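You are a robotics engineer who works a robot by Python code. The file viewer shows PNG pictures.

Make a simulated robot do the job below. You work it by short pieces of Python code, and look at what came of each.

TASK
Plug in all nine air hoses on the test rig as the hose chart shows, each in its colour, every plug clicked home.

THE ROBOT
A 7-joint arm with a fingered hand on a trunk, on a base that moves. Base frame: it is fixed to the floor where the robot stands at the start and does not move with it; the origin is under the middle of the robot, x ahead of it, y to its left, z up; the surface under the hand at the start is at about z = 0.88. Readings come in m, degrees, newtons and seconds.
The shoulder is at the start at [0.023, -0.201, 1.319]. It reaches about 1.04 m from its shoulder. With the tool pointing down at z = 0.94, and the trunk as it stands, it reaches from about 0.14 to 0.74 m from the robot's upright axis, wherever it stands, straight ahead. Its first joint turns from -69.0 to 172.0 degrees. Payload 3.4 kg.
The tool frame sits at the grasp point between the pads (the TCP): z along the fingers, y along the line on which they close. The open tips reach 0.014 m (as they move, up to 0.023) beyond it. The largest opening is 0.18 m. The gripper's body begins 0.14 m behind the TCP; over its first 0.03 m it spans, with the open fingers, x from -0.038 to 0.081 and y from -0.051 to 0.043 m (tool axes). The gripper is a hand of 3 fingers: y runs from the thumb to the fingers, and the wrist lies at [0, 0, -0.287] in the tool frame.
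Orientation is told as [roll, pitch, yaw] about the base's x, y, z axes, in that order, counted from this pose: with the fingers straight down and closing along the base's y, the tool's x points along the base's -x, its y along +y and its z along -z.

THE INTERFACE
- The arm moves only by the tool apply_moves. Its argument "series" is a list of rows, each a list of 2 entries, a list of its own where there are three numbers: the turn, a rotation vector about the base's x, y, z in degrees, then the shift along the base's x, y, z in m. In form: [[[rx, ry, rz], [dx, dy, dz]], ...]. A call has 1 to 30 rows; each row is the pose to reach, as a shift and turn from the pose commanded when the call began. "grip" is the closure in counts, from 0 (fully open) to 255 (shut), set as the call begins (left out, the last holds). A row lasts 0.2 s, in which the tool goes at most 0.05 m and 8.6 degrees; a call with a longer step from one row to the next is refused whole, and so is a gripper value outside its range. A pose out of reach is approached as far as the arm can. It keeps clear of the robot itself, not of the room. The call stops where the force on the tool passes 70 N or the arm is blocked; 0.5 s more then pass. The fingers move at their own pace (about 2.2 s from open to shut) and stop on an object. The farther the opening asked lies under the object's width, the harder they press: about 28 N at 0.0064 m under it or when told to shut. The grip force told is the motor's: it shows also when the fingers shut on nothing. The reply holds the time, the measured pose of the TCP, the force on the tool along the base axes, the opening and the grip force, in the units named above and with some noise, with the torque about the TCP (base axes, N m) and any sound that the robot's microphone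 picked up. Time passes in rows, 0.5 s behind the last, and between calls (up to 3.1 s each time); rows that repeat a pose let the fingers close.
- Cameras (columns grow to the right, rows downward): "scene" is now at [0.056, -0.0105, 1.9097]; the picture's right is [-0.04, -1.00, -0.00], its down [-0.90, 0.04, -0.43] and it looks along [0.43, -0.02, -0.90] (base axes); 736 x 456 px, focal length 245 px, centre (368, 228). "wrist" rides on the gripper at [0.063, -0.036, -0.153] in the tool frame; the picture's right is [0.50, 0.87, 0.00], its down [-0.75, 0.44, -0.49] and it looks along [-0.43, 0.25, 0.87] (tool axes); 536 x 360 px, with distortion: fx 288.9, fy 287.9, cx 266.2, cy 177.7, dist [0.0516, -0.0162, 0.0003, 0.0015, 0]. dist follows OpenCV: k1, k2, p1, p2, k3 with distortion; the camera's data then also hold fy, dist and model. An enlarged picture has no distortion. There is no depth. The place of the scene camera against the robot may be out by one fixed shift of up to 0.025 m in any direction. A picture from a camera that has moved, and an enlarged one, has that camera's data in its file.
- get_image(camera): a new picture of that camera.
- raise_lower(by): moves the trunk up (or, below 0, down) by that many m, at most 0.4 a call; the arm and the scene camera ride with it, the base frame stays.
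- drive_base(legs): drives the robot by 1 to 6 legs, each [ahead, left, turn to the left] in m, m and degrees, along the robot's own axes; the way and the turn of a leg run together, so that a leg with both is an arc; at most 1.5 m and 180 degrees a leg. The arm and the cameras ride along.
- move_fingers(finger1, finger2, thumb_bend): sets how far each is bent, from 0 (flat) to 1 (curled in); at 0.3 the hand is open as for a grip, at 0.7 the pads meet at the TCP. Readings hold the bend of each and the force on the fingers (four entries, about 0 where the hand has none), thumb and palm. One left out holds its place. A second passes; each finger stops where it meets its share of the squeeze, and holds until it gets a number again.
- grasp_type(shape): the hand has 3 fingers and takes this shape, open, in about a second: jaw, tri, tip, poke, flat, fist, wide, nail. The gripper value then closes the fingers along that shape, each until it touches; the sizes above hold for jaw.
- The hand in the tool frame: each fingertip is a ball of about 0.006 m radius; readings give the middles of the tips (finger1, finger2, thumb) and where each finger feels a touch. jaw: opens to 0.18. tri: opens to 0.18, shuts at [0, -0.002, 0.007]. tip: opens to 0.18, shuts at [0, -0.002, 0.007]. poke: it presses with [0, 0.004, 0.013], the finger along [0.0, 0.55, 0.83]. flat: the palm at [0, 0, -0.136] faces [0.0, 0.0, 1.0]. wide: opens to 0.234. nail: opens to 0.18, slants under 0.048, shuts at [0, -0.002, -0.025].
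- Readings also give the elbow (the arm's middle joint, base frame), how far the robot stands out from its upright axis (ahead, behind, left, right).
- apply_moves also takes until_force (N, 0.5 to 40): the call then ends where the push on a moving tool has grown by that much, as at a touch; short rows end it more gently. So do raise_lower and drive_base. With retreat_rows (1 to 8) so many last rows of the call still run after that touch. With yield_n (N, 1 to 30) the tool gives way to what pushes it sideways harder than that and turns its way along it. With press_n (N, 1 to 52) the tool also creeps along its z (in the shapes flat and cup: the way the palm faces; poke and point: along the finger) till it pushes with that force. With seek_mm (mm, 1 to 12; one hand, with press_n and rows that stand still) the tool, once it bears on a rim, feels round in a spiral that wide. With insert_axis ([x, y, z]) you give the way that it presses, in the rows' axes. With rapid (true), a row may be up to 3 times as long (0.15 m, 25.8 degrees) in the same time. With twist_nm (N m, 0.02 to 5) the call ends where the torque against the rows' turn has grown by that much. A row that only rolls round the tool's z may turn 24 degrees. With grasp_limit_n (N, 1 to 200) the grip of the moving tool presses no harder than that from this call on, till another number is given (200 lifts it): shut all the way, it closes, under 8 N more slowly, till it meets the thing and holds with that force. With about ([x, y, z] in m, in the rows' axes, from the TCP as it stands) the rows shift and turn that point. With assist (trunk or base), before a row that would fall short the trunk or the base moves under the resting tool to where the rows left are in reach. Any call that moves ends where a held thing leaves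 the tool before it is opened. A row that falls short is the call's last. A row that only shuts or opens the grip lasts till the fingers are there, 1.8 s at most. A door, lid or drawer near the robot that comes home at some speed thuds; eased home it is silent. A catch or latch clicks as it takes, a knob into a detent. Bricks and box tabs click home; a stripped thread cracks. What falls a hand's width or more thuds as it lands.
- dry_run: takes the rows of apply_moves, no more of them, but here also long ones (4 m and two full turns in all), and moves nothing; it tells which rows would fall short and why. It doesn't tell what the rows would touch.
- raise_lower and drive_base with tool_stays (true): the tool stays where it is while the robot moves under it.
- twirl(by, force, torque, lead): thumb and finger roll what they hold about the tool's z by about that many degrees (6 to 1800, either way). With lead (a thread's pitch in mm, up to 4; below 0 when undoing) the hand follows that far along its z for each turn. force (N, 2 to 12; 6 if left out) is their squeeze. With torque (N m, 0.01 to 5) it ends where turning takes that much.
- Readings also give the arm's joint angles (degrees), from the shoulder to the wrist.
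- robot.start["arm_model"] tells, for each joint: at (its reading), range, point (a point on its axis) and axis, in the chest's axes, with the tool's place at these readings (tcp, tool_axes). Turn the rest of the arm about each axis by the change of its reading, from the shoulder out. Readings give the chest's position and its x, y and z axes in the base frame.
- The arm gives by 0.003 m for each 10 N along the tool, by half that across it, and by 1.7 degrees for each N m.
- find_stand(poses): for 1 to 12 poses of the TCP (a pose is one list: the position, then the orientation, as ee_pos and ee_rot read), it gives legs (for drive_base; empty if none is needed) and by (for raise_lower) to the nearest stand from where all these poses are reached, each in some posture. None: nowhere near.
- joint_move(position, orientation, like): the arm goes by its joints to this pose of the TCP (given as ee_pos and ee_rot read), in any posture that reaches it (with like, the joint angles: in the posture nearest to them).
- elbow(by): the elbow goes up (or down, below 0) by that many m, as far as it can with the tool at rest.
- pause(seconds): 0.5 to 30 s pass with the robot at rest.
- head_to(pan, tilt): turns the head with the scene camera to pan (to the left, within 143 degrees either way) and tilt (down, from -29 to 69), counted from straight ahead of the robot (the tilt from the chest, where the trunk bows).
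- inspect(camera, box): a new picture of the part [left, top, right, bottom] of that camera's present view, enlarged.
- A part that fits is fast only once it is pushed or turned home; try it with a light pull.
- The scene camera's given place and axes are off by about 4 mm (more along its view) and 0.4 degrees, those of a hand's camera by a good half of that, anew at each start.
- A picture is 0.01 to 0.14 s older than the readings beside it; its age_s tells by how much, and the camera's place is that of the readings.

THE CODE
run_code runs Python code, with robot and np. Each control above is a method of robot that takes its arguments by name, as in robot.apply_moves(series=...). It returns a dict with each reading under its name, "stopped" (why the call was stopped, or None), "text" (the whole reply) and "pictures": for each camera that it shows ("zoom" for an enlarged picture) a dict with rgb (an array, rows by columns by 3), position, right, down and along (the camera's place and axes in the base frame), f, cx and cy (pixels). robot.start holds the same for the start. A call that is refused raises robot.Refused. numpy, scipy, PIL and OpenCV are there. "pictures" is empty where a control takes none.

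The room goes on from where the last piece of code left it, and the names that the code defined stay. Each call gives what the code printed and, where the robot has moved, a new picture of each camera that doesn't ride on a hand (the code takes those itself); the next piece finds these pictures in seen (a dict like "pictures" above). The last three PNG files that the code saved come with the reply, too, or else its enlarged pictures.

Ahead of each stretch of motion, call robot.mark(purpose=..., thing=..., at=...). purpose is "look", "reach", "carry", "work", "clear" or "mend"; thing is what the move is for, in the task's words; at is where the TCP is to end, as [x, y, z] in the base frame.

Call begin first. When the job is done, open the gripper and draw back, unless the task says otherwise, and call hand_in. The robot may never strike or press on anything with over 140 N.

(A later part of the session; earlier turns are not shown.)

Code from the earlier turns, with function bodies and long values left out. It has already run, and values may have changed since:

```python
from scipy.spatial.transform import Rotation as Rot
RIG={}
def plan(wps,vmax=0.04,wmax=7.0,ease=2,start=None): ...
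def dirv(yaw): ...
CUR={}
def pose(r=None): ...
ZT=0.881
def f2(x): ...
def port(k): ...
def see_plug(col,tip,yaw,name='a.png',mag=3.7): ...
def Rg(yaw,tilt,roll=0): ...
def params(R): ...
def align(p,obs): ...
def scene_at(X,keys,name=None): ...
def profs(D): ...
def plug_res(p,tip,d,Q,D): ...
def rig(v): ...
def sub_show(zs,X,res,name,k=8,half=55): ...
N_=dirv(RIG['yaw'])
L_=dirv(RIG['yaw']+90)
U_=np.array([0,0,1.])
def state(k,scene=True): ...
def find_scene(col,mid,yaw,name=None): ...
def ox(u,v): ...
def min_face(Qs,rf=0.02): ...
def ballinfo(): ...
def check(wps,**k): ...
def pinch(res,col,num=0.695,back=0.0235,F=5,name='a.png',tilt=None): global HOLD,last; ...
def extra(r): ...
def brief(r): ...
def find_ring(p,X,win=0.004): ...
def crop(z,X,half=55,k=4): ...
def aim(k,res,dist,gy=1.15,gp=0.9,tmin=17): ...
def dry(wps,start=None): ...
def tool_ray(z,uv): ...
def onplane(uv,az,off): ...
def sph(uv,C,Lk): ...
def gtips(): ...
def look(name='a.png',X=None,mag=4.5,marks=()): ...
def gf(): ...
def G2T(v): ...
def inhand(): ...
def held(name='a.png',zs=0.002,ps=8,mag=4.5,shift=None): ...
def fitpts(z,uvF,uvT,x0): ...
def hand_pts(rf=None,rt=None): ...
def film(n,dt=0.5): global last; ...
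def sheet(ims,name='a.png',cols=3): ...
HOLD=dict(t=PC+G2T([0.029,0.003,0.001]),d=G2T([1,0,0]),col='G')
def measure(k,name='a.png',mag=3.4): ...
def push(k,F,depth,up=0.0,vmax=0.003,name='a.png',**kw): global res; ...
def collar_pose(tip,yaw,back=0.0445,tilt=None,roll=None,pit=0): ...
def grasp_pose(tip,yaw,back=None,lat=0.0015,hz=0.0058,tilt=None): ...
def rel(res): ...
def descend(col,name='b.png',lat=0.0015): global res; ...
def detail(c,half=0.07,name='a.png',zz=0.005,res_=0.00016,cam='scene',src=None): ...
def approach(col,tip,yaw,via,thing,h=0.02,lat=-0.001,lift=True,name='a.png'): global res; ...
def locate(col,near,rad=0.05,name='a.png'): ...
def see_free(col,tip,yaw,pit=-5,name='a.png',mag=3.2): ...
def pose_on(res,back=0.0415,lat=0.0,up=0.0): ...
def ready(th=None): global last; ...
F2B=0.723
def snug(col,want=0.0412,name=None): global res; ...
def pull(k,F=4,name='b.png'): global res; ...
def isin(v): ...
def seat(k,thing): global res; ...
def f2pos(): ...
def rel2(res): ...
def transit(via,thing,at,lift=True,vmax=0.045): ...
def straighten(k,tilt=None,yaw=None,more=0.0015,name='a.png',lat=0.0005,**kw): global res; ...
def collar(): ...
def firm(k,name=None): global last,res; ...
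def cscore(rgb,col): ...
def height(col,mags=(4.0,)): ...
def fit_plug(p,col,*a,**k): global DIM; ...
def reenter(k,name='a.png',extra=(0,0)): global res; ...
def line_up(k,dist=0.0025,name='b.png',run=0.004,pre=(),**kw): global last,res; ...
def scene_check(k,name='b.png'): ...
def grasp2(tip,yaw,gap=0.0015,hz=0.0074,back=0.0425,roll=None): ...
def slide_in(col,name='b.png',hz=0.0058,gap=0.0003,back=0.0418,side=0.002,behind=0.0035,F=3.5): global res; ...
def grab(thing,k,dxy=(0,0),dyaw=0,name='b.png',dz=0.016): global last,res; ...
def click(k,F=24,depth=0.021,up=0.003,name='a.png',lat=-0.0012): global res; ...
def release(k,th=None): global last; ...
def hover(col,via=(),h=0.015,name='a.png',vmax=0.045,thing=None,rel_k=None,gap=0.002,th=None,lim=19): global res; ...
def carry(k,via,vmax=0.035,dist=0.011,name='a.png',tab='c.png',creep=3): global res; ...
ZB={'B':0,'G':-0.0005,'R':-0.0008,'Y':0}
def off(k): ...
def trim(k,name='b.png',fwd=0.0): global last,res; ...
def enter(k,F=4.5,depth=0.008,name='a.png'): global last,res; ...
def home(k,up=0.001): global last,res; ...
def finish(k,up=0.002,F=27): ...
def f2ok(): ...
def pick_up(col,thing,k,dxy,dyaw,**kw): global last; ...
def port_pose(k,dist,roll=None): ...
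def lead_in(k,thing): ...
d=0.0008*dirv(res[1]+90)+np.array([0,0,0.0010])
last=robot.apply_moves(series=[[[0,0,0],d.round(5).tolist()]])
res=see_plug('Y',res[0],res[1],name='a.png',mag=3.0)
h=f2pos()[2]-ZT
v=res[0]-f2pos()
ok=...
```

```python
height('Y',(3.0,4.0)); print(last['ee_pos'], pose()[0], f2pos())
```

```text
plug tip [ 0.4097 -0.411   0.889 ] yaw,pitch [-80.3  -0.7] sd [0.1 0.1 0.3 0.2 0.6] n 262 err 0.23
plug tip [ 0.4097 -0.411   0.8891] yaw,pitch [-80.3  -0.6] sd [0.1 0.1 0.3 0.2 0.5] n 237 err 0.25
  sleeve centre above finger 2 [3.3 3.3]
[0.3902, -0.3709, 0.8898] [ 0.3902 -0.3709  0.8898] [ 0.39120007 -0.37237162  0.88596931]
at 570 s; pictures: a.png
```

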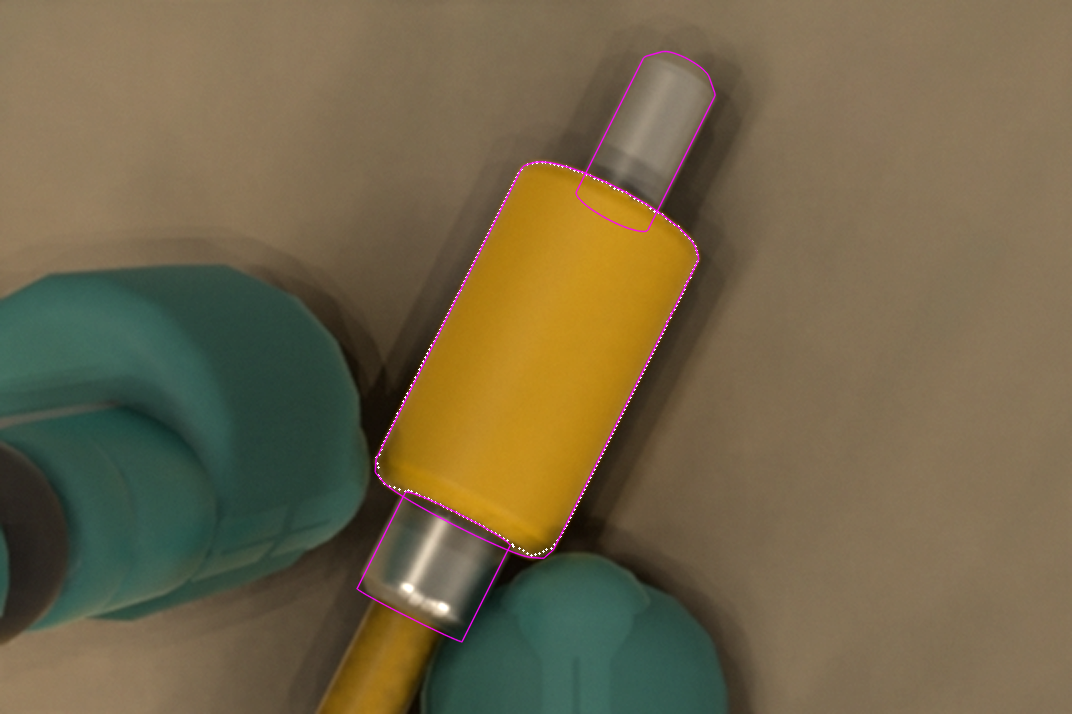

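```python
d=-0.0006*dirv(res[1])+np.array([0,0,0.0012])
last=robot.apply_moves(series=[[[0,0,0],d.round(5).tolist()]]); brief(last); gf()
res=see_plug('Y',res[0],res[1],name='a.png',mag=3.0); rel2(res); hh=height('Y',(3.0,))
h=f2pos()[2]-ZT; v=res[0]-f2pos()
if 0.0053<h<0.0072 and 0.0408<v@dirv(res[1])<0.0436 and 0.0005<hh<0.0028:
    ok=grab('yellow hose, plug for GRIPPER B','GB',(0.004,-0.002),3,dz=0.018); print(ok)
```

```text
t 570.2 pos [ 0.3902 -0.3709  0.8899] ytr [-80.4  25.5  16.8] F [-0.3, 0.0, -0.4] stop  q [100, 93, -122, 106, -130, 58, 24] elb [-0.0, -0.36, 1.31]
  t 570.2 bend [0.93, 0.72, 0.62] ff f1,f2,th [0.0, 0.0, 0.0] gf 0.0 grip-frame [[-52.2, 8.0, 38.7], [-0.6, -12.3, 1.8], [0.7, 13.7, -0.6]] tool [[-33.9, -19.5, -49.4], [0.1, 0.8, 4.1], [0.4, -25.2, 6.8]] | []
plug tip [ 0.4095 -0.4109  0.8886] yaw,pitch [-80.3  -0.7] sd [0.1 0.1 0.3 0.2 0.6] n 258 err 0.17
  vs finger2: tip ahead 41.1, axis left 11.5 (10.3 = touch), collar above 2.9; f2 height 5.1
plug tip [ 0.4095 -0.4109  0.8888] yaw,pitch [-80.3  -0.7] sd [0.1 0.1 0.3 0.2 0.6] n 258 err 0.17
  sleeve centre above finger 2 [3.]
at 570 s; pictures: scene, a.png
```

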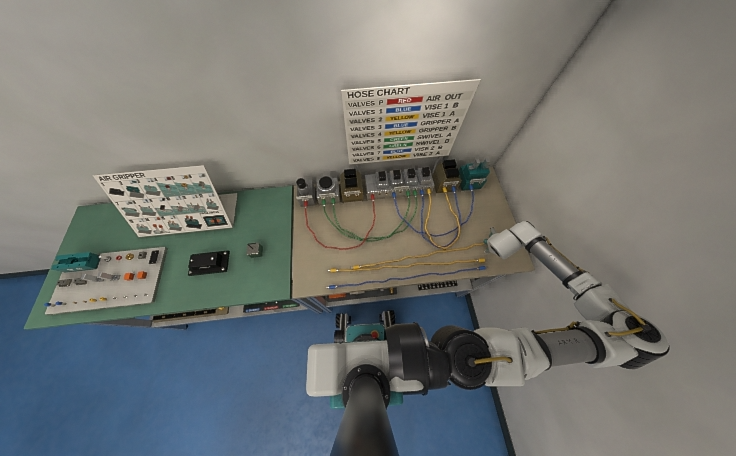

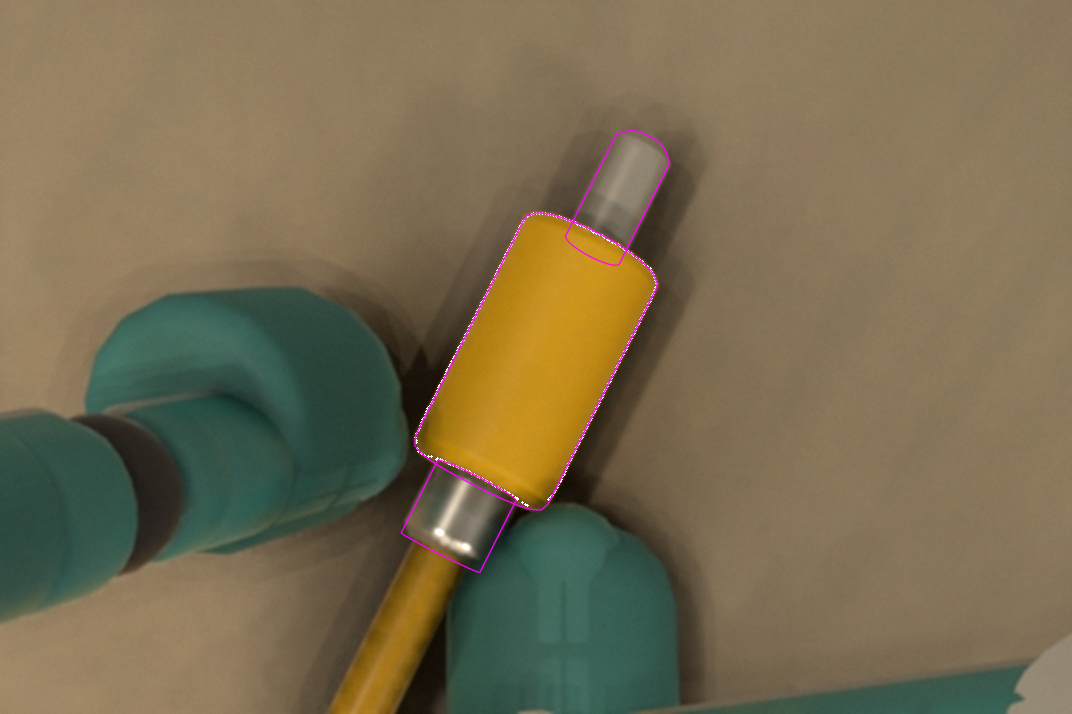

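```python
r=robot.get_image(camera='wrist'); print(r['text'][:600]); print(last['text'][:900])
```

```text
taken
t: 570.2
ee_pos: [0.3902, -0.3709, 0.8899]
ee_rot: [-18.5, 24.3, 91.8]
force: [-0.3, 0.0, -0.4]
ft_torque: [-0.01, -0.03, 0.01]
width: 0.0516
grasp_force: 0.0
shape: fingers
bend: [0.93, 0.72, 0.62]
finger forces: [0.0, 0.0, 0.1, 0.0, 0.0, 0.0]
fingertips: [[-0.0339, -0.0195, -0.0494], [0.0001, 0.0008, 0.0041], [0.0004, -0.0252, 0.0068]]
joint angles: [99.6, 92.8, -122.5, 106.2, -129.8, 58.0, 24.2]
elbow: [-0.0029, -0.3583, 1.3132]
joints allow a turn about the tool's z of: [150.0, -190.0]
trunk travel left (down, up): [-0.437, 0.105]
robot x, y, heading: [-0.035, 0.2268, -0.1]
stands out: [0.475, 0.273, 0.25, 0.661]
chest position: [-0.0303, 0.2199, 1.3288]
chest axes: [[1.0, -0.0015, -0.008], [0.0015, 1.0, 0.0064], [0.008, -0.0064, 0.9999]]
head pan, tilt: [-2.5, 64.5]
at 570 s; pictures: none, as the robot has not moved
```

```python
d=-0.0004*dirv(res[1])+np.array([0,0,0.0009])
last=robot.apply_moves(series=[[[0,0,0],d.round(5).tolist()]]*2); brief(last); gf()
res=see_plug('Y',res[0],res[1],name='a.png',mag=3.0); rel2(res); hh=height('Y',(3.0,))
h=f2pos()[2]-ZT; v=res[0]-f2pos()
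if 0.0052<h<0.0072 and 0.0406<v@dirv(res[1])<0.0436 and 0.0005<hh<0.0029:
    ok=grab('yellow hose, plug for GRIPPER B','GB',(0.004,-0.002),3,dz=0.018); print(ok)
```

```text
t 570.7 pos [ 0.3914 -0.3691  0.8918] ytr [-80.4  25.5  16.8] F [0.7, -0.1, 0.5] stop  q [100, 93, -122, 106, -130, 58, 24] elb [-0.0, -0.36, 1.31]
  t 570.7 bend [0.93, 0.72, 0.62] ff f1,f2,th [0.1, 0.0, 0.0] gf 0.0 grip-frame [[-52.2, 8.0, 38.7], [-0.6, -12.3, 1.8], [0.7, 13.7, -0.6]] tool [[-33.9, -19.5, -49.4], [0.1, 0.8, 4.1], [0.4, -25.2, 6.8]] | []
plug tip [ 0.4105 -0.4103  0.8891] yaw,pitch [-80.4  -0.6] sd [0.1 0.1 0.3 0.2 0.5] n 262 err 0.27
  vs finger2: tip ahead 42.2, axis left 11.2 (10.3 = touch), collar above 1.4; f2 height 7.0
plug tip [ 0.4105 -0.4103  0.8894] yaw,pitch [-80.3  -0.7] sd [0.1 0.1 0.3 0.2 0.6] n 261 err 0.2
  sleeve centre above finger 2 [1.7]
  t 571.8 bend [0.93, 0.72, 0.69] ff f1,f2,th [0.0, 5.2, 6.5] gf 5.6 grip-frame [[-52.2, 8.0, 38.7], [-0.5, -15.5, 1.5], [1.4, 2.2, -3.1]] tool [[-33.9, -19.5, -49.4], [0.1, 4.0, 4.4], [0.1, -13.7, 9.4]] | ['touch: [-, [-0.0007, -0.0013, 0.0072], [0.0006, -0.0097, 0.0103]]']
t 573.0 pos [ 0.3946 -0.3703  0.9095] ytr [-77.3  25.4  14.1] F [0.3, 0.7, 0.4] stop  q [100, 93, -120, 106, -126, 61, 17] elb [-0.0, -0.36, 1.31]
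  t 573.0 bend [0.93, 0.71, 0.69] ff f1,f2,th [0.0, 6.4, 5.6] gf 6.2 grip-frame [[-52.2, 8.0, 38.7], [-2.1, -14.5, 0.3], [2.1, 1.4, -3.9]] tool [[-33.9, -19.5, -49.4], [-1.8, 3.0, 4.9], [0.5, -12.9, 10.4]] | ['touch: [-, [-0.0018, -0.0006, 0.0093], [-0.0003, -0.0092, 0.0093]]']
plug tip [ 0.4016 -0.4126  0.904 ] yaw,pitch [-90.2  -0.3] sd [0.1 0.1 0.4 0.2 1.1] n 194 err 0.07
  in hand: tip [ 40.2 -15.2  -1.7] yaw -12.6 pitch -0.5
  collar in the grip frame [-0.3 -6.2 -1.4]
True
at 573 s; pictures: scene, a.png, b.png
```

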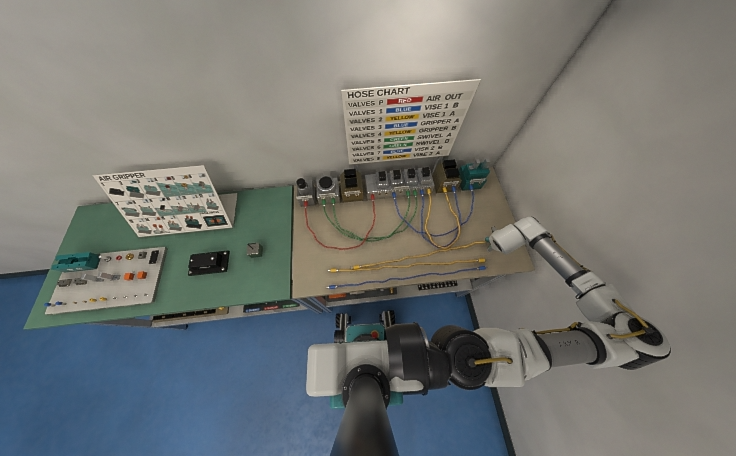

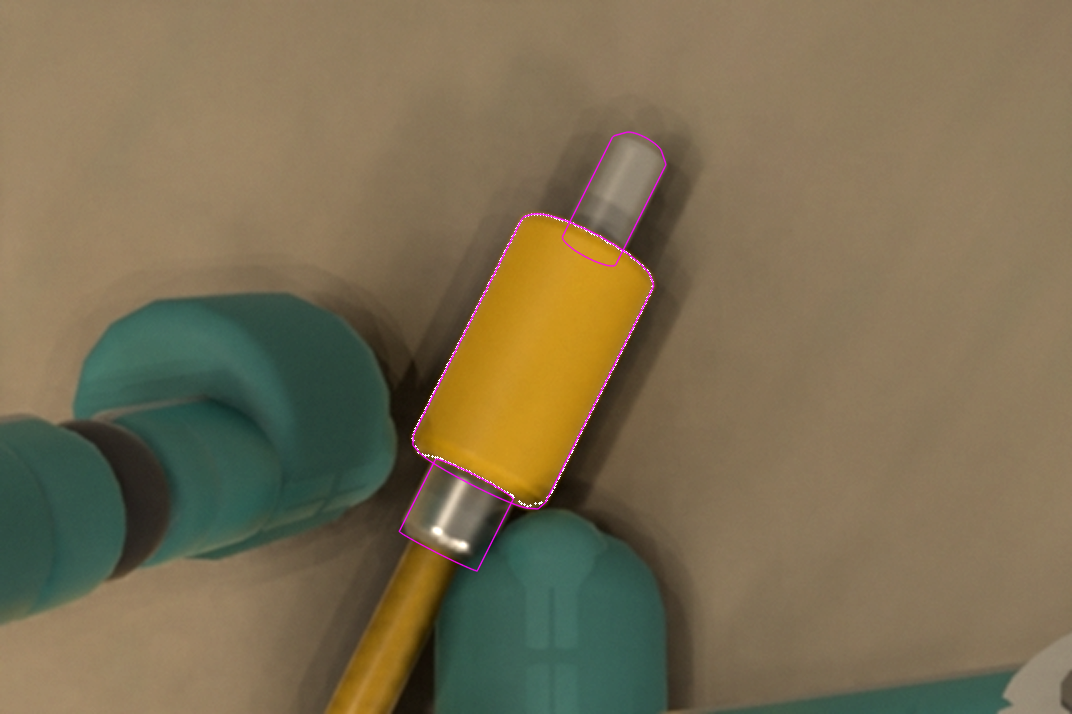

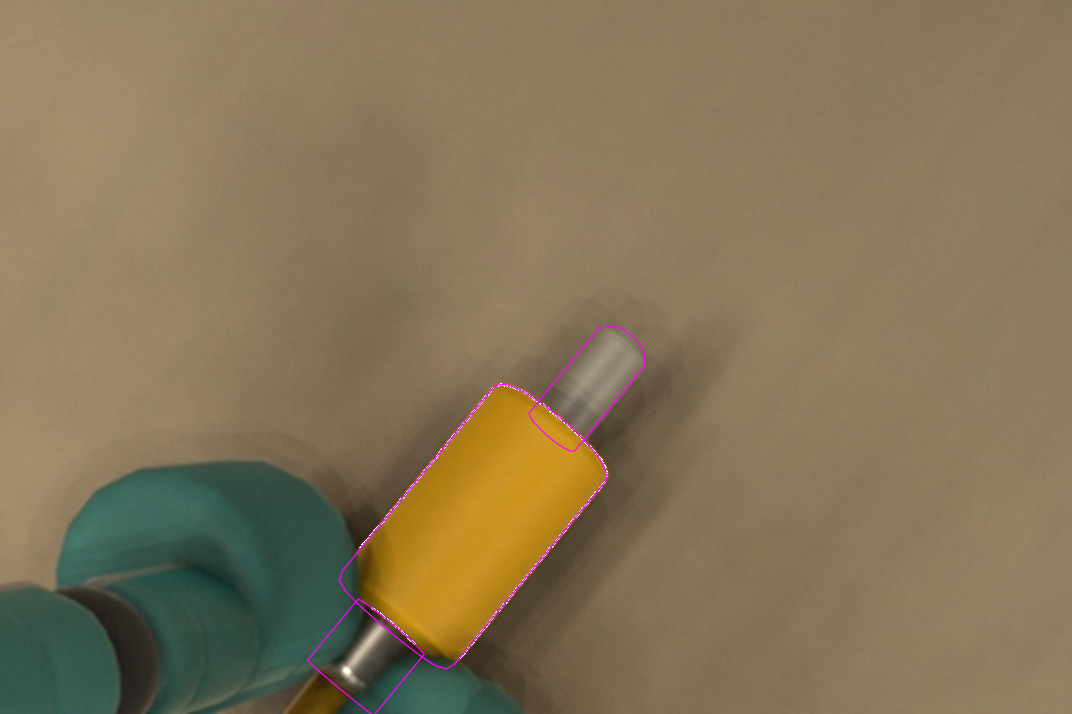

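```python
ok=carry('GB',[(0.432,-0.405,0.930,-57,2),(0.50,-0.420,0.943,-26,2),(0.57,-0.395,0.938,4,1)],vmax=0.028,creep=3); print(ok)
```

```text
17 rows; face room 26 mm; every row is in reach
t 577.2 pos [ 0.6367 -0.372   0.9328] ytr [16.  21.1  7.9] F [0.5, 0.4, 0.0] stop  q [80, 53, -115, 24, -38, 65, -146] elb [0.23, -0.26, 1.28]
  t 577.2 bend [0.93, 0.71, 0.69] ff f1,f2,th [0.1, 6.1, 4.9] gf 5.0 grip-frame [[-52.2, 8.0, 38.7], [-4.6, -13.6, -1.3], [2.1, 1.4, -3.9]] tool [[-33.9, -19.5, -49.4], [-4.8, 2.1, 5.5], [0.5, -12.9, 10.4]] | ['touch: [-, [-0.0046, -0.0011, 0.0092], [-0.0021, -0.0091, 0.01]]']
  rings ['GB'] camera shift [ 0.  -1.2  0. ] res [0. 0.]
plug tip [ 0.6768 -0.3738  0.9232] yaw,pitch [-10.   -0.8] sd [0.1 0.1 0.5 0.2 1.2] n 183 err 0.23
  in hand: tip [ 36.2 -24.3  -1.7] yaw -25.9 pitch 3.5
  => to port (fwd,left,up) [10.1 11.8  3. ] yaw err -13.6 pitch -0.8
  collar in the grip frame [-1.1 -6.2 -4.2]
True
at 577 s; pictures: scene, c.png, a.png
```

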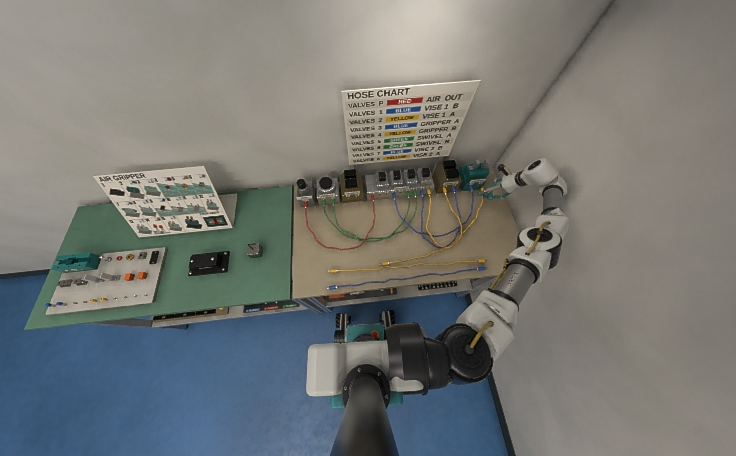

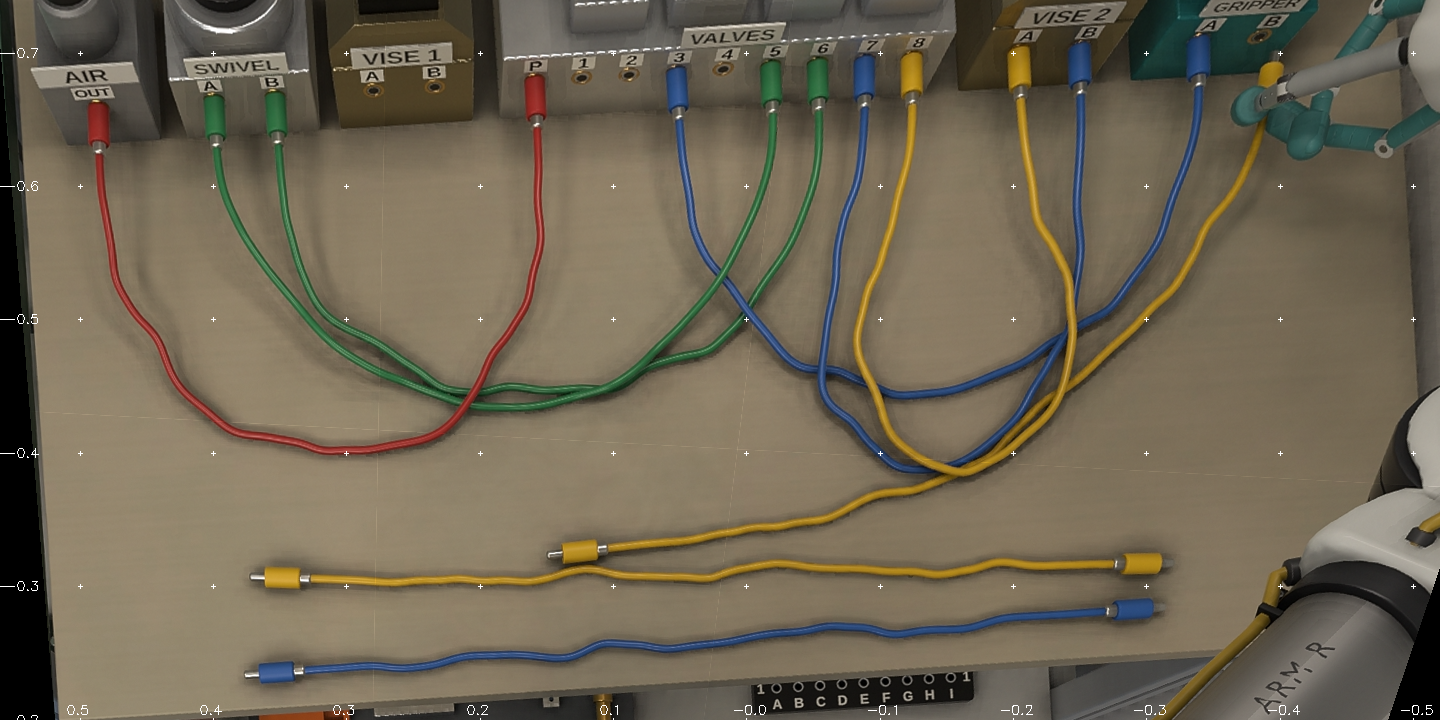

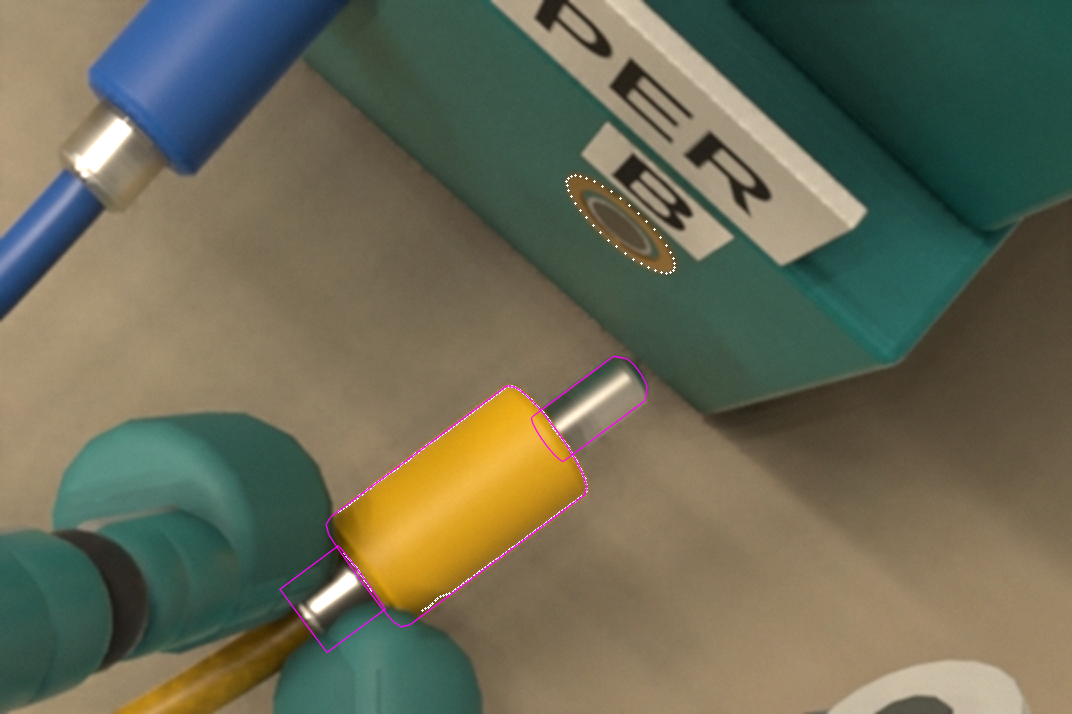

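```python
def line_part(k,dyaw,dist=0.004,run=0.003,lat=0.0,name='b.png'):
    "like line_up, but turning the hand only by dyaw; the port squares the rest"
    global res,last
    _,ap=port_pose(k,dist); a0=params(pose()[1]); a=(a0[0]+dyaw,ap[1],ap[2])
    Pp=port(k)+U_*ZB[HOLD['col']]-CUR.get('shift',0)-N_*dist-Rg(*a)@HOLD['t']+L_*lat
    rows,_=plan([(Pp-N_*run,a)],vmax=0.005,wmax=3,ease=0)
    e=rows[-1]; rows+=[[e[0],(np.array(e[1])+N_*run*f).round(5).tolist()] for f in (0.55,1.0)]
    last=robot.apply_moves(series=rows); brief(last); gf()
    res=measure(k,name,mag=2.8); collar(); return off(k)
robot.mark(purpose='work',thing='yellow hose, plug for GRIPPER B',at=(port_pose('GB',-0.012)[0]).tolist())
v=line_part('GB',9,lat=0.001)
```

```text
t 578.9 pos [ 0.6419 -0.3667  0.9336] ytr [24.4 22.2  8.3] F [-1.3, -0.3, 0.2] stop  q [80, 46, -146, 10, -3, 73, -162] elb [0.26, -0.24, 1.25]
  t 578.9 bend [0.93, 0.7, 0.69] ff f1,f2,th [0.0, 6.1, 4.8] gf 6.4 grip-frame [[-52.2, 8.0, 38.7], [-4.6, -12.3, -1.7], [2.1, 1.4, -3.9]] tool [[-33.9, -19.5, -49.4], [-4.9, 0.8, 5.9], [0.5, -12.9, 10.4]] | ['touch: [-, [-0.0038, -0.0012, 0.0088], [-0.0022, -0.0093, 0.0098]]']
  rings ['GB'] camera shift [-0.7  0.1 -0. ] res [-0.  0.]
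plug tip [ 0.6809 -0.3638  0.9239] yaw,pitch [-5.1  1.2] sd [0.1 0.1 0.6 0.2 1.3] n 188 err 0.16
  in hand: tip [ 35.  -26.6  -2.2] yaw -29.1 pitch 5.0
  => to port (fwd,left,up) [5.5 2.1 2.3] yaw err -8.6 pitch 1.2
  collar in the grip frame [-1.2 -6.5 -5.8]
at 579 s; pictures: scene, b.png
```

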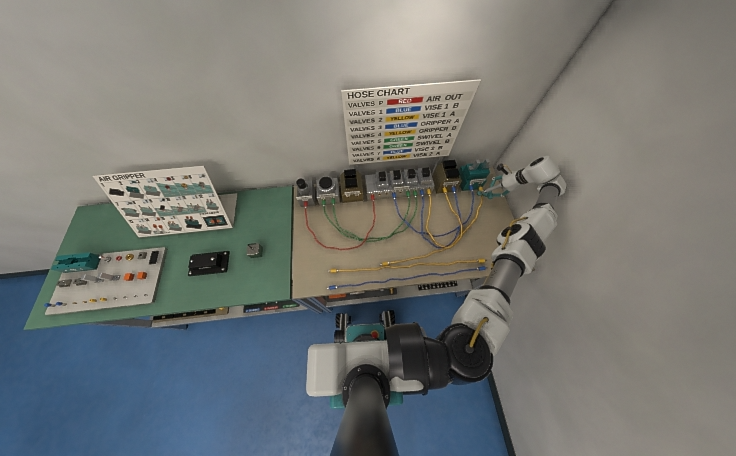

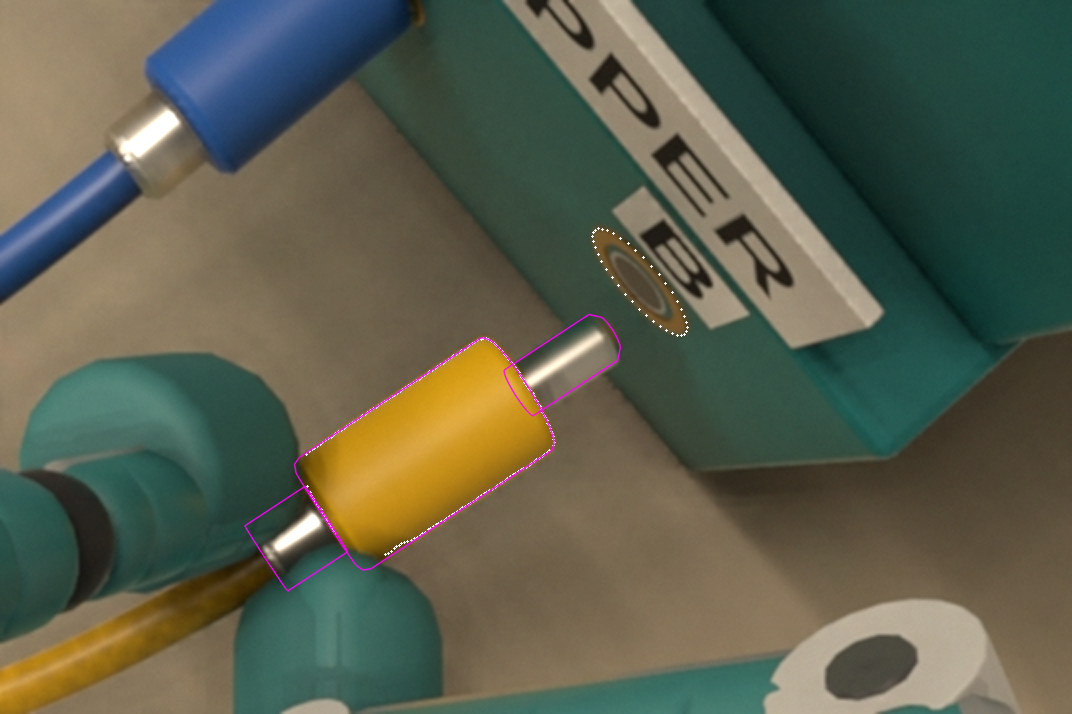

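```python
t=robot.dry_run(series=[[[0,0,0],(N_*0.013+L_*0.001+U_*0.003).tolist()],[[0,0,0],(N_*0.03-L_*0.005+U_*0.003).tolist()]])['text']; print(t[:400])
def enter2(k,F=4.5,depth=0.008,add=(0,0),name='a.png'):
    global res,last
    v=off(k); c=L_*(v[1]+add[0])+U_*(v[2]+add[1]); sl=U_*np.radians(res[2])+L_*np.radians(res[1]-RIG['yaw'])
    pts=[c+N_*max(v[0]-0.003,0.0003),c+N_*max(v[0]-0.0008,0.0005)]+[c+N_*(v[0]+s)+sl*s for s in np.linspace(0.002,depth,4)]
    last=robot.apply_moves(series=[[[0,0,0],p.round(5).tolist()] for p in pts],until_force=F); brief(last); extra(last); gf()
    res=measure(k,name,mag=2.8); collar(); return off(k)
v=enter2('GB',add=(0.0003,0.0004))
```

```text
would fall short: row 1, 2 (row 1: joint 3 at its end (1 is at the shoulder); short by 0.011 m and 0.0 degrees; the last pose is in reach with the trunk moved by -0.1 m; with assist the robot looks for a place from which the rows are in reach)
fingertips at the last pose, as now bent (base frame): [[0.614, -0.373, 0.974], [0.665, -0.367, 0.931], [0.665, -0.351, 0.932]]
t 580.2 pos [ 0.6447 -0.3617  0.9371] ytr [24.4 22.2  8.3] F [0.2, -0.4, 0.4] stop  q [80, 46, -141, 10, -8, 72, -161] elb [0.26, -0.24, 1.25]
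  >> out of reach, approached as far as the arm can: row 3 (row 3: joint 3 at its end (1 is at the shoulder); short by 0.004 m and 0.0 degrees)
  t 580.2 bend [0.93, 0.7, 0.69] ff f1,f2,th [0.0, 6.1, 4.8] gf 5.4 grip-frame [[-52.2, 8.0, 38.7], [-4.6, -12.3, -1.7], [2.1, 1.4, -3.9]] tool [[-33.9, -19.5, -49.4], [-4.9, 0.8, 5.9], [0.5, -12.9, 10.4]] | ['touch: [-, [-0.0043, -0.0013, 0.0086], [-0.0018, -0.0092, 0.0097]]']
plug tip [ 0.6837 -0.3589  0.9274] yaw,pitch [-5.3  1.5] sd [0.1 0.1 0.6 0.2 1.2] n 187 err 0.15
  in hand: tip [ 34.9 -26.7  -2.1] yaw -29.2 pitch 5.4
  => to port (fwd,left,up) [ 2.4 -2.6 -1.2] yaw err -8.8 pitch 1.5
  collar in the grip frame [-1.1 -6.5 -6.1]
at 580 s; pictures: scene, a.png
```

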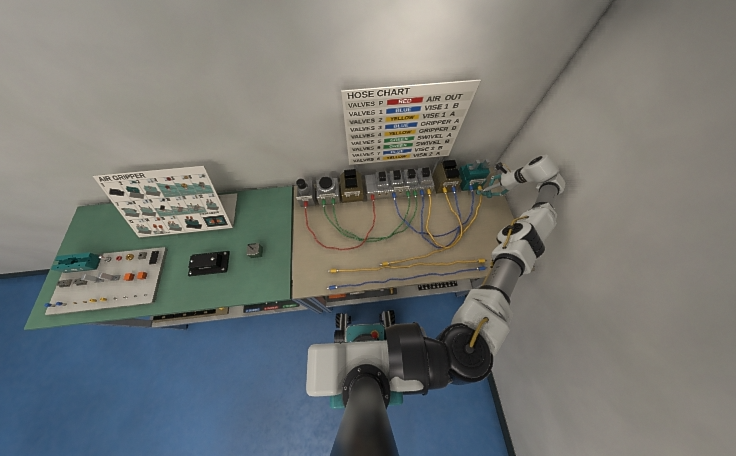

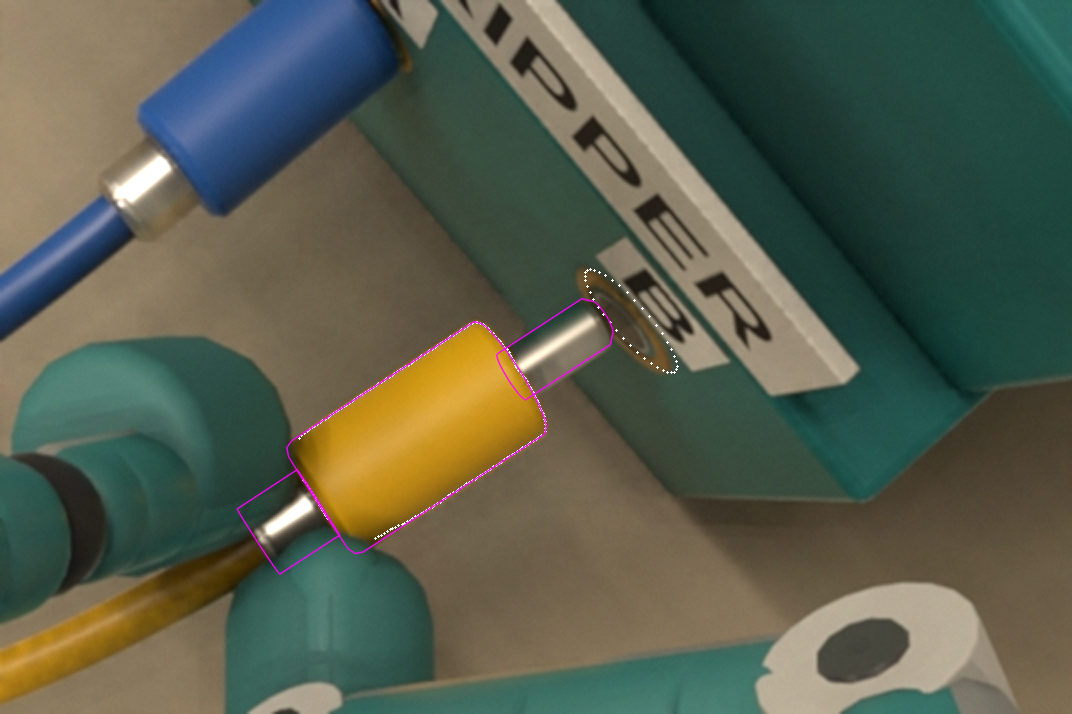

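```python
P_,R_=pose(); a0=params(R_); print(a0, R_[:,2], 'wrist',P_-0.287*R_[:,2]); 
cpos=P_+R_@(HOLD['t']-0.0415*HOLD['d'])
for dy,dt,dr in [(0,0,0),(0,0,-4),(0,0,-8),(0,0,4),(0,4,0),(-5,0,0),(-10,0,0),(-10,0,-4),(-10,3,-4),(-15,0,0)]:
    a=(a0[0]+dy,a0[1]+dt,a0[2]+dr); R2=Rg(*a); out=[]
    for f in (0.012,0.022,0.032):
        Pn=cpos+N_*f-L_*0.006-R2@(HOLD['t']-0.0415*HOLD['d'])
        row=[Rot.from_matrix(R2@R_.T).as_rotvec(degrees=True).tolist(),(Pn-P_).tolist()]
        t=robot.dry_run(series=[row])['text']
        out.append('ok' if t.startswith('every') else t.split('short by')[1][:8])
    print((dy,dt,dr),out)
print(last['t'], last['text'][-400:])
```

```text
[24.39548431 22.24762749  8.33979878] [ 0.28935858  0.27863835 -0.91576868] wrist [ 0.56165409 -0.44166921  1.19992561]
(0, 0, 0) [' 0.013 m', ' 0.023 m', ' 0.032 m']
(0, 0, -4) ['ok', ' 0.012 m', ' 0.028 m']
(0, 0, -8) ['ok', 'ok', 'ok']
(0, 0, 4) [' 0.014 m', ' 0.023 m', ' 0.033 m']
(0, 4, 0) [' 0.008 m', ' 0.021 m', ' 0.031 m']
(-5, 0, 0) [' 0.008 m', ' 0.021 m', ' 0.031 m']
(-10, 0, 0) ['ok', 'ok', ' 0.024 m']
(-10, 0, -4) ['ok', 'ok', 'ok']
(-10, 3, -4) ['ok', 'ok', 'ok']
(-15, 0, 0) ['ok', 'ok', 'ok']
580.2 1 is at the shoulder); short by 0.004 m and 0.0 degrees)
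joints allow a turn about the tool's z of: [330.0, -10.0]
trunk travel left (down, up): [-0.437, 0.105]
robot x, y, heading: [-0.035, 0.2268, -0.1]
stands out: [0.711, 0.272, 0.25, 0.77]
chest position: [-0.0284, 0.2209, 1.33]
chest axes: [[1.0, -0.0015, -0.0095], [0.0015, 1.0, 0.0063], [0.0095, -0.0063, 0.9999]]
head pan, tilt: [-2.5, 64.5]
at 580 s; pictures: scene
```

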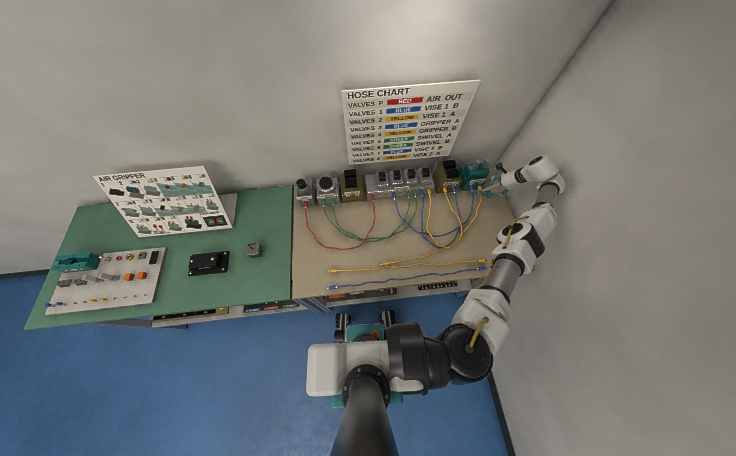

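```python
P_,R_=pose(); d=R_@HOLD['d']; tipw=P_+R_@HOLD['t']; v=off('GB')
def rows_about(rv,shift,n,pt):
    P_,R_=pose(); out=[]
    for f in np.linspace(1/n,1,n):
        Rr=Rot.from_rotvec(np.array(rv)*f,degrees=True)
        out.append([(np.array(rv)*f).round(3).tolist(),(pt+np.array(shift)*min(1,f*1.5)+Rr.apply(P_-pt)-P_).round(5).tolist()])
    return out
for ang in (-9,-10,-11,-12):
    sh=-N_*0.003+L_*(v[1]+0.0003)+U_*(v[2]+0.0004)
    rows=rows_about(d*ang,sh,4,tipw); e=rows[-1]
    t=robot.dry_run(series=rows+[[e[0],(np.array(e[1])+N_*0.03-L_*0.007).tolist()]])['text']; print(ang,t[:60])
    if t.startswith('every'): break
print(params(Rot.from_rotvec(e[0],degrees=True).as_matrix()@R_))
rows+=[[e[0],(np.array(e[1])+N_*0.0015).round(5).tolist()]]
last=robot.apply_moves(series=rows); brief(last); extra(last); gf()
res=measure('GB','a.png',mag=2.8); collar()
```

```text
-9 would fall short: row 5 (row 5: the arm is stretched; short 
-10 every row is in reach
fingertips at the last pose, as now be
[23.78469812 17.33767784 -0.37708078]
t 582.3 pos [ 0.6394 -0.3586  0.9394] ytr [24.  17.5 -0.5] F [-0.7, 0.5, -0.5] stop  q [93, 54, -134, 37, -38, 56, -147] elb [0.23, -0.27, 1.32]
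  t 582.3 bend [0.93, 0.7, 0.69] ff f1,f2,th [0.0, 6.4, 4.6] gf 5.7 grip-frame [[-52.2, 8.0, 38.7], [-4.8, -13.7, -1.9], [2.1, 1.4, -3.9]] tool [[-33.9, -19.5, -49.4], [-5.2, 2.2, 6.0], [0.5, -12.9, 10.4]] | ['touch: [-, [-0.0045, -0.0012, 0.0103], [-0.0022, -0.0091, 0.0098]]']
  rings ['GB'] camera shift [-0.7 -1.2  0. ] res [0.  0.1]
plug tip [ 0.6783 -0.3591  0.9276] yaw,pitch [-4.9  0.6] sd [0.1 0.2 0.6 0.3 1.3] n 184 err 0.19
  in hand: tip [ 35.  -26.9  -3.5] yaw -29.1 pitch 4.3
  => to port (fwd,left,up) [ 7.7 -2.7 -1.4] yaw err -8.5 pitch 0.6
  collar in the grip frame [-1.2 -6.7 -6.7]
at 582 s; pictures: scene, a.png
```

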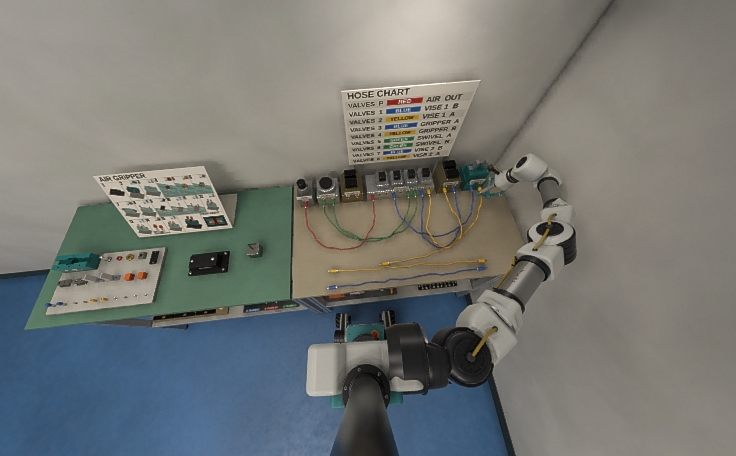

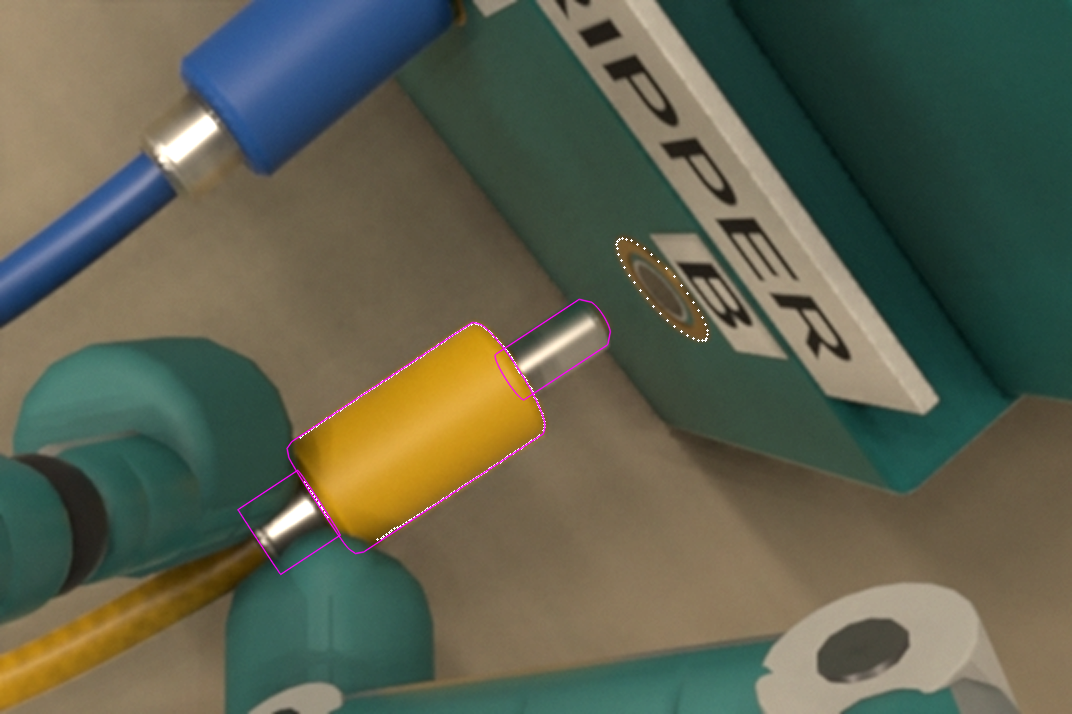

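```python
v=off('GB'); d=L_*v[1]+U_*(v[2]+0.0003)
last=robot.apply_moves(series=[[[0,0,0],(d*0.7+N_*0.0015).round(5).tolist()],[[0,0,0],(d+N_*0.0042).round(5).tolist()]]); brief(last); extra(last)
res=measure('GB','b.png',mag=2.8); collar(); v=off('GB')
if np.hypot(v[1],v[2])<0.0022 and v[0]>0.0003: v=enter2('GB',add=(0,0.0002))
```

```text
t 583.1 pos [ 0.6451 -0.3619  0.9366] ytr [24.1 17.5 -0.5] F [0.0, 0.2, 0.9] stop  q [90, 53, -130, 34, -39, 58, -148] elb [0.24, -0.27, 1.31]
plug tip [ 0.6836 -0.3645  0.9246] yaw,pitch [-7.9  1.1] sd [0.1 0.2 0.7 0.3 1.4] n 253 err 0.15
  in hand: tip [ 33.8 -28.7  -3.8] yaw -32.1 pitch 4.6
  => to port (fwd,left,up) [2.8 3.  1.6] yaw err -11.4 pitch 1.1
  collar in the grip frame [-1.2 -6.7 -7.2]
at 583 s; pictures: scene, b.png
```

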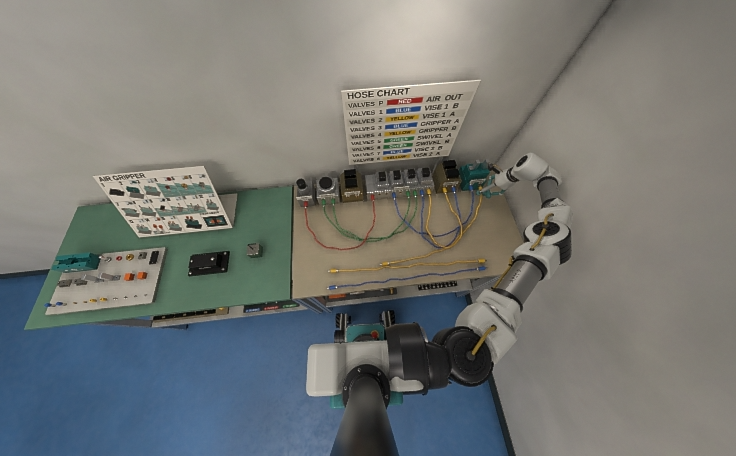

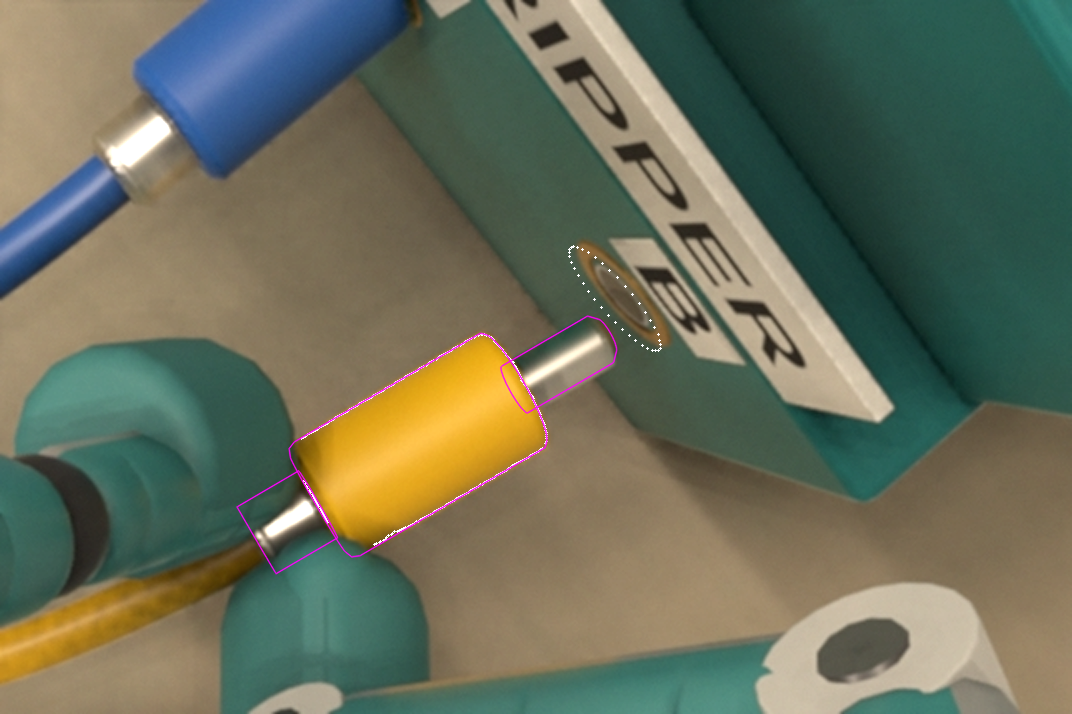

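```python
CUR['shift']=CUR['shift']-N_*0.001
res=(res[0]-N_*0.001,res[1],res[2])
v=enter2('GB',F=3.5,depth=0.0075,add=(0.0005,0.0003))
```

```text
t 585.1 pos [ 0.6518 -0.3583  0.9396] ytr [24.1 17.5 -0.5] F [-2.6, 0.5, -0.1] stop stopped in row 6: the force on the tool changed by as much a q [87, 52, -121, 30, -46, 61, -147] elb [0.24, -0.26, 1.3]
  t 585.1 bend [0.93, 0.7, 0.69] ff f1,f2,th [0.1, 5.1, 5.3] gf 5.0 grip-frame [[-52.2, 8.0, 38.7], [-7.6, -10.1, -3.8], [1.1, 0.1, -3.1]] tool [[-33.9, -19.5, -49.4], [-8.5, -1.4, 6.7], [-0.2, -11.6, 9.3]] | ['touch: [-, [-0.0077, -0.003, 0.0112], [-0.0019, -0.0093, 0.0105]]']
plug tip [ 0.6873 -0.3617  0.925 ] yaw,pitch [-10.3  -0.9] sd [0.1 0.1 0.6 0.3 1.3] n 236 err 0.19
  in hand: tip [ 31.8 -28.5  -6.6] yaw -34.4 pitch 2.5
  => to port (fwd,left,up) [-1.   0.4  1.2] yaw err -13.8 pitch -0.9
  collar in the grip frame [-2.4 -5.1 -8.4]
at 585 s; pictures: scene, a.png
```

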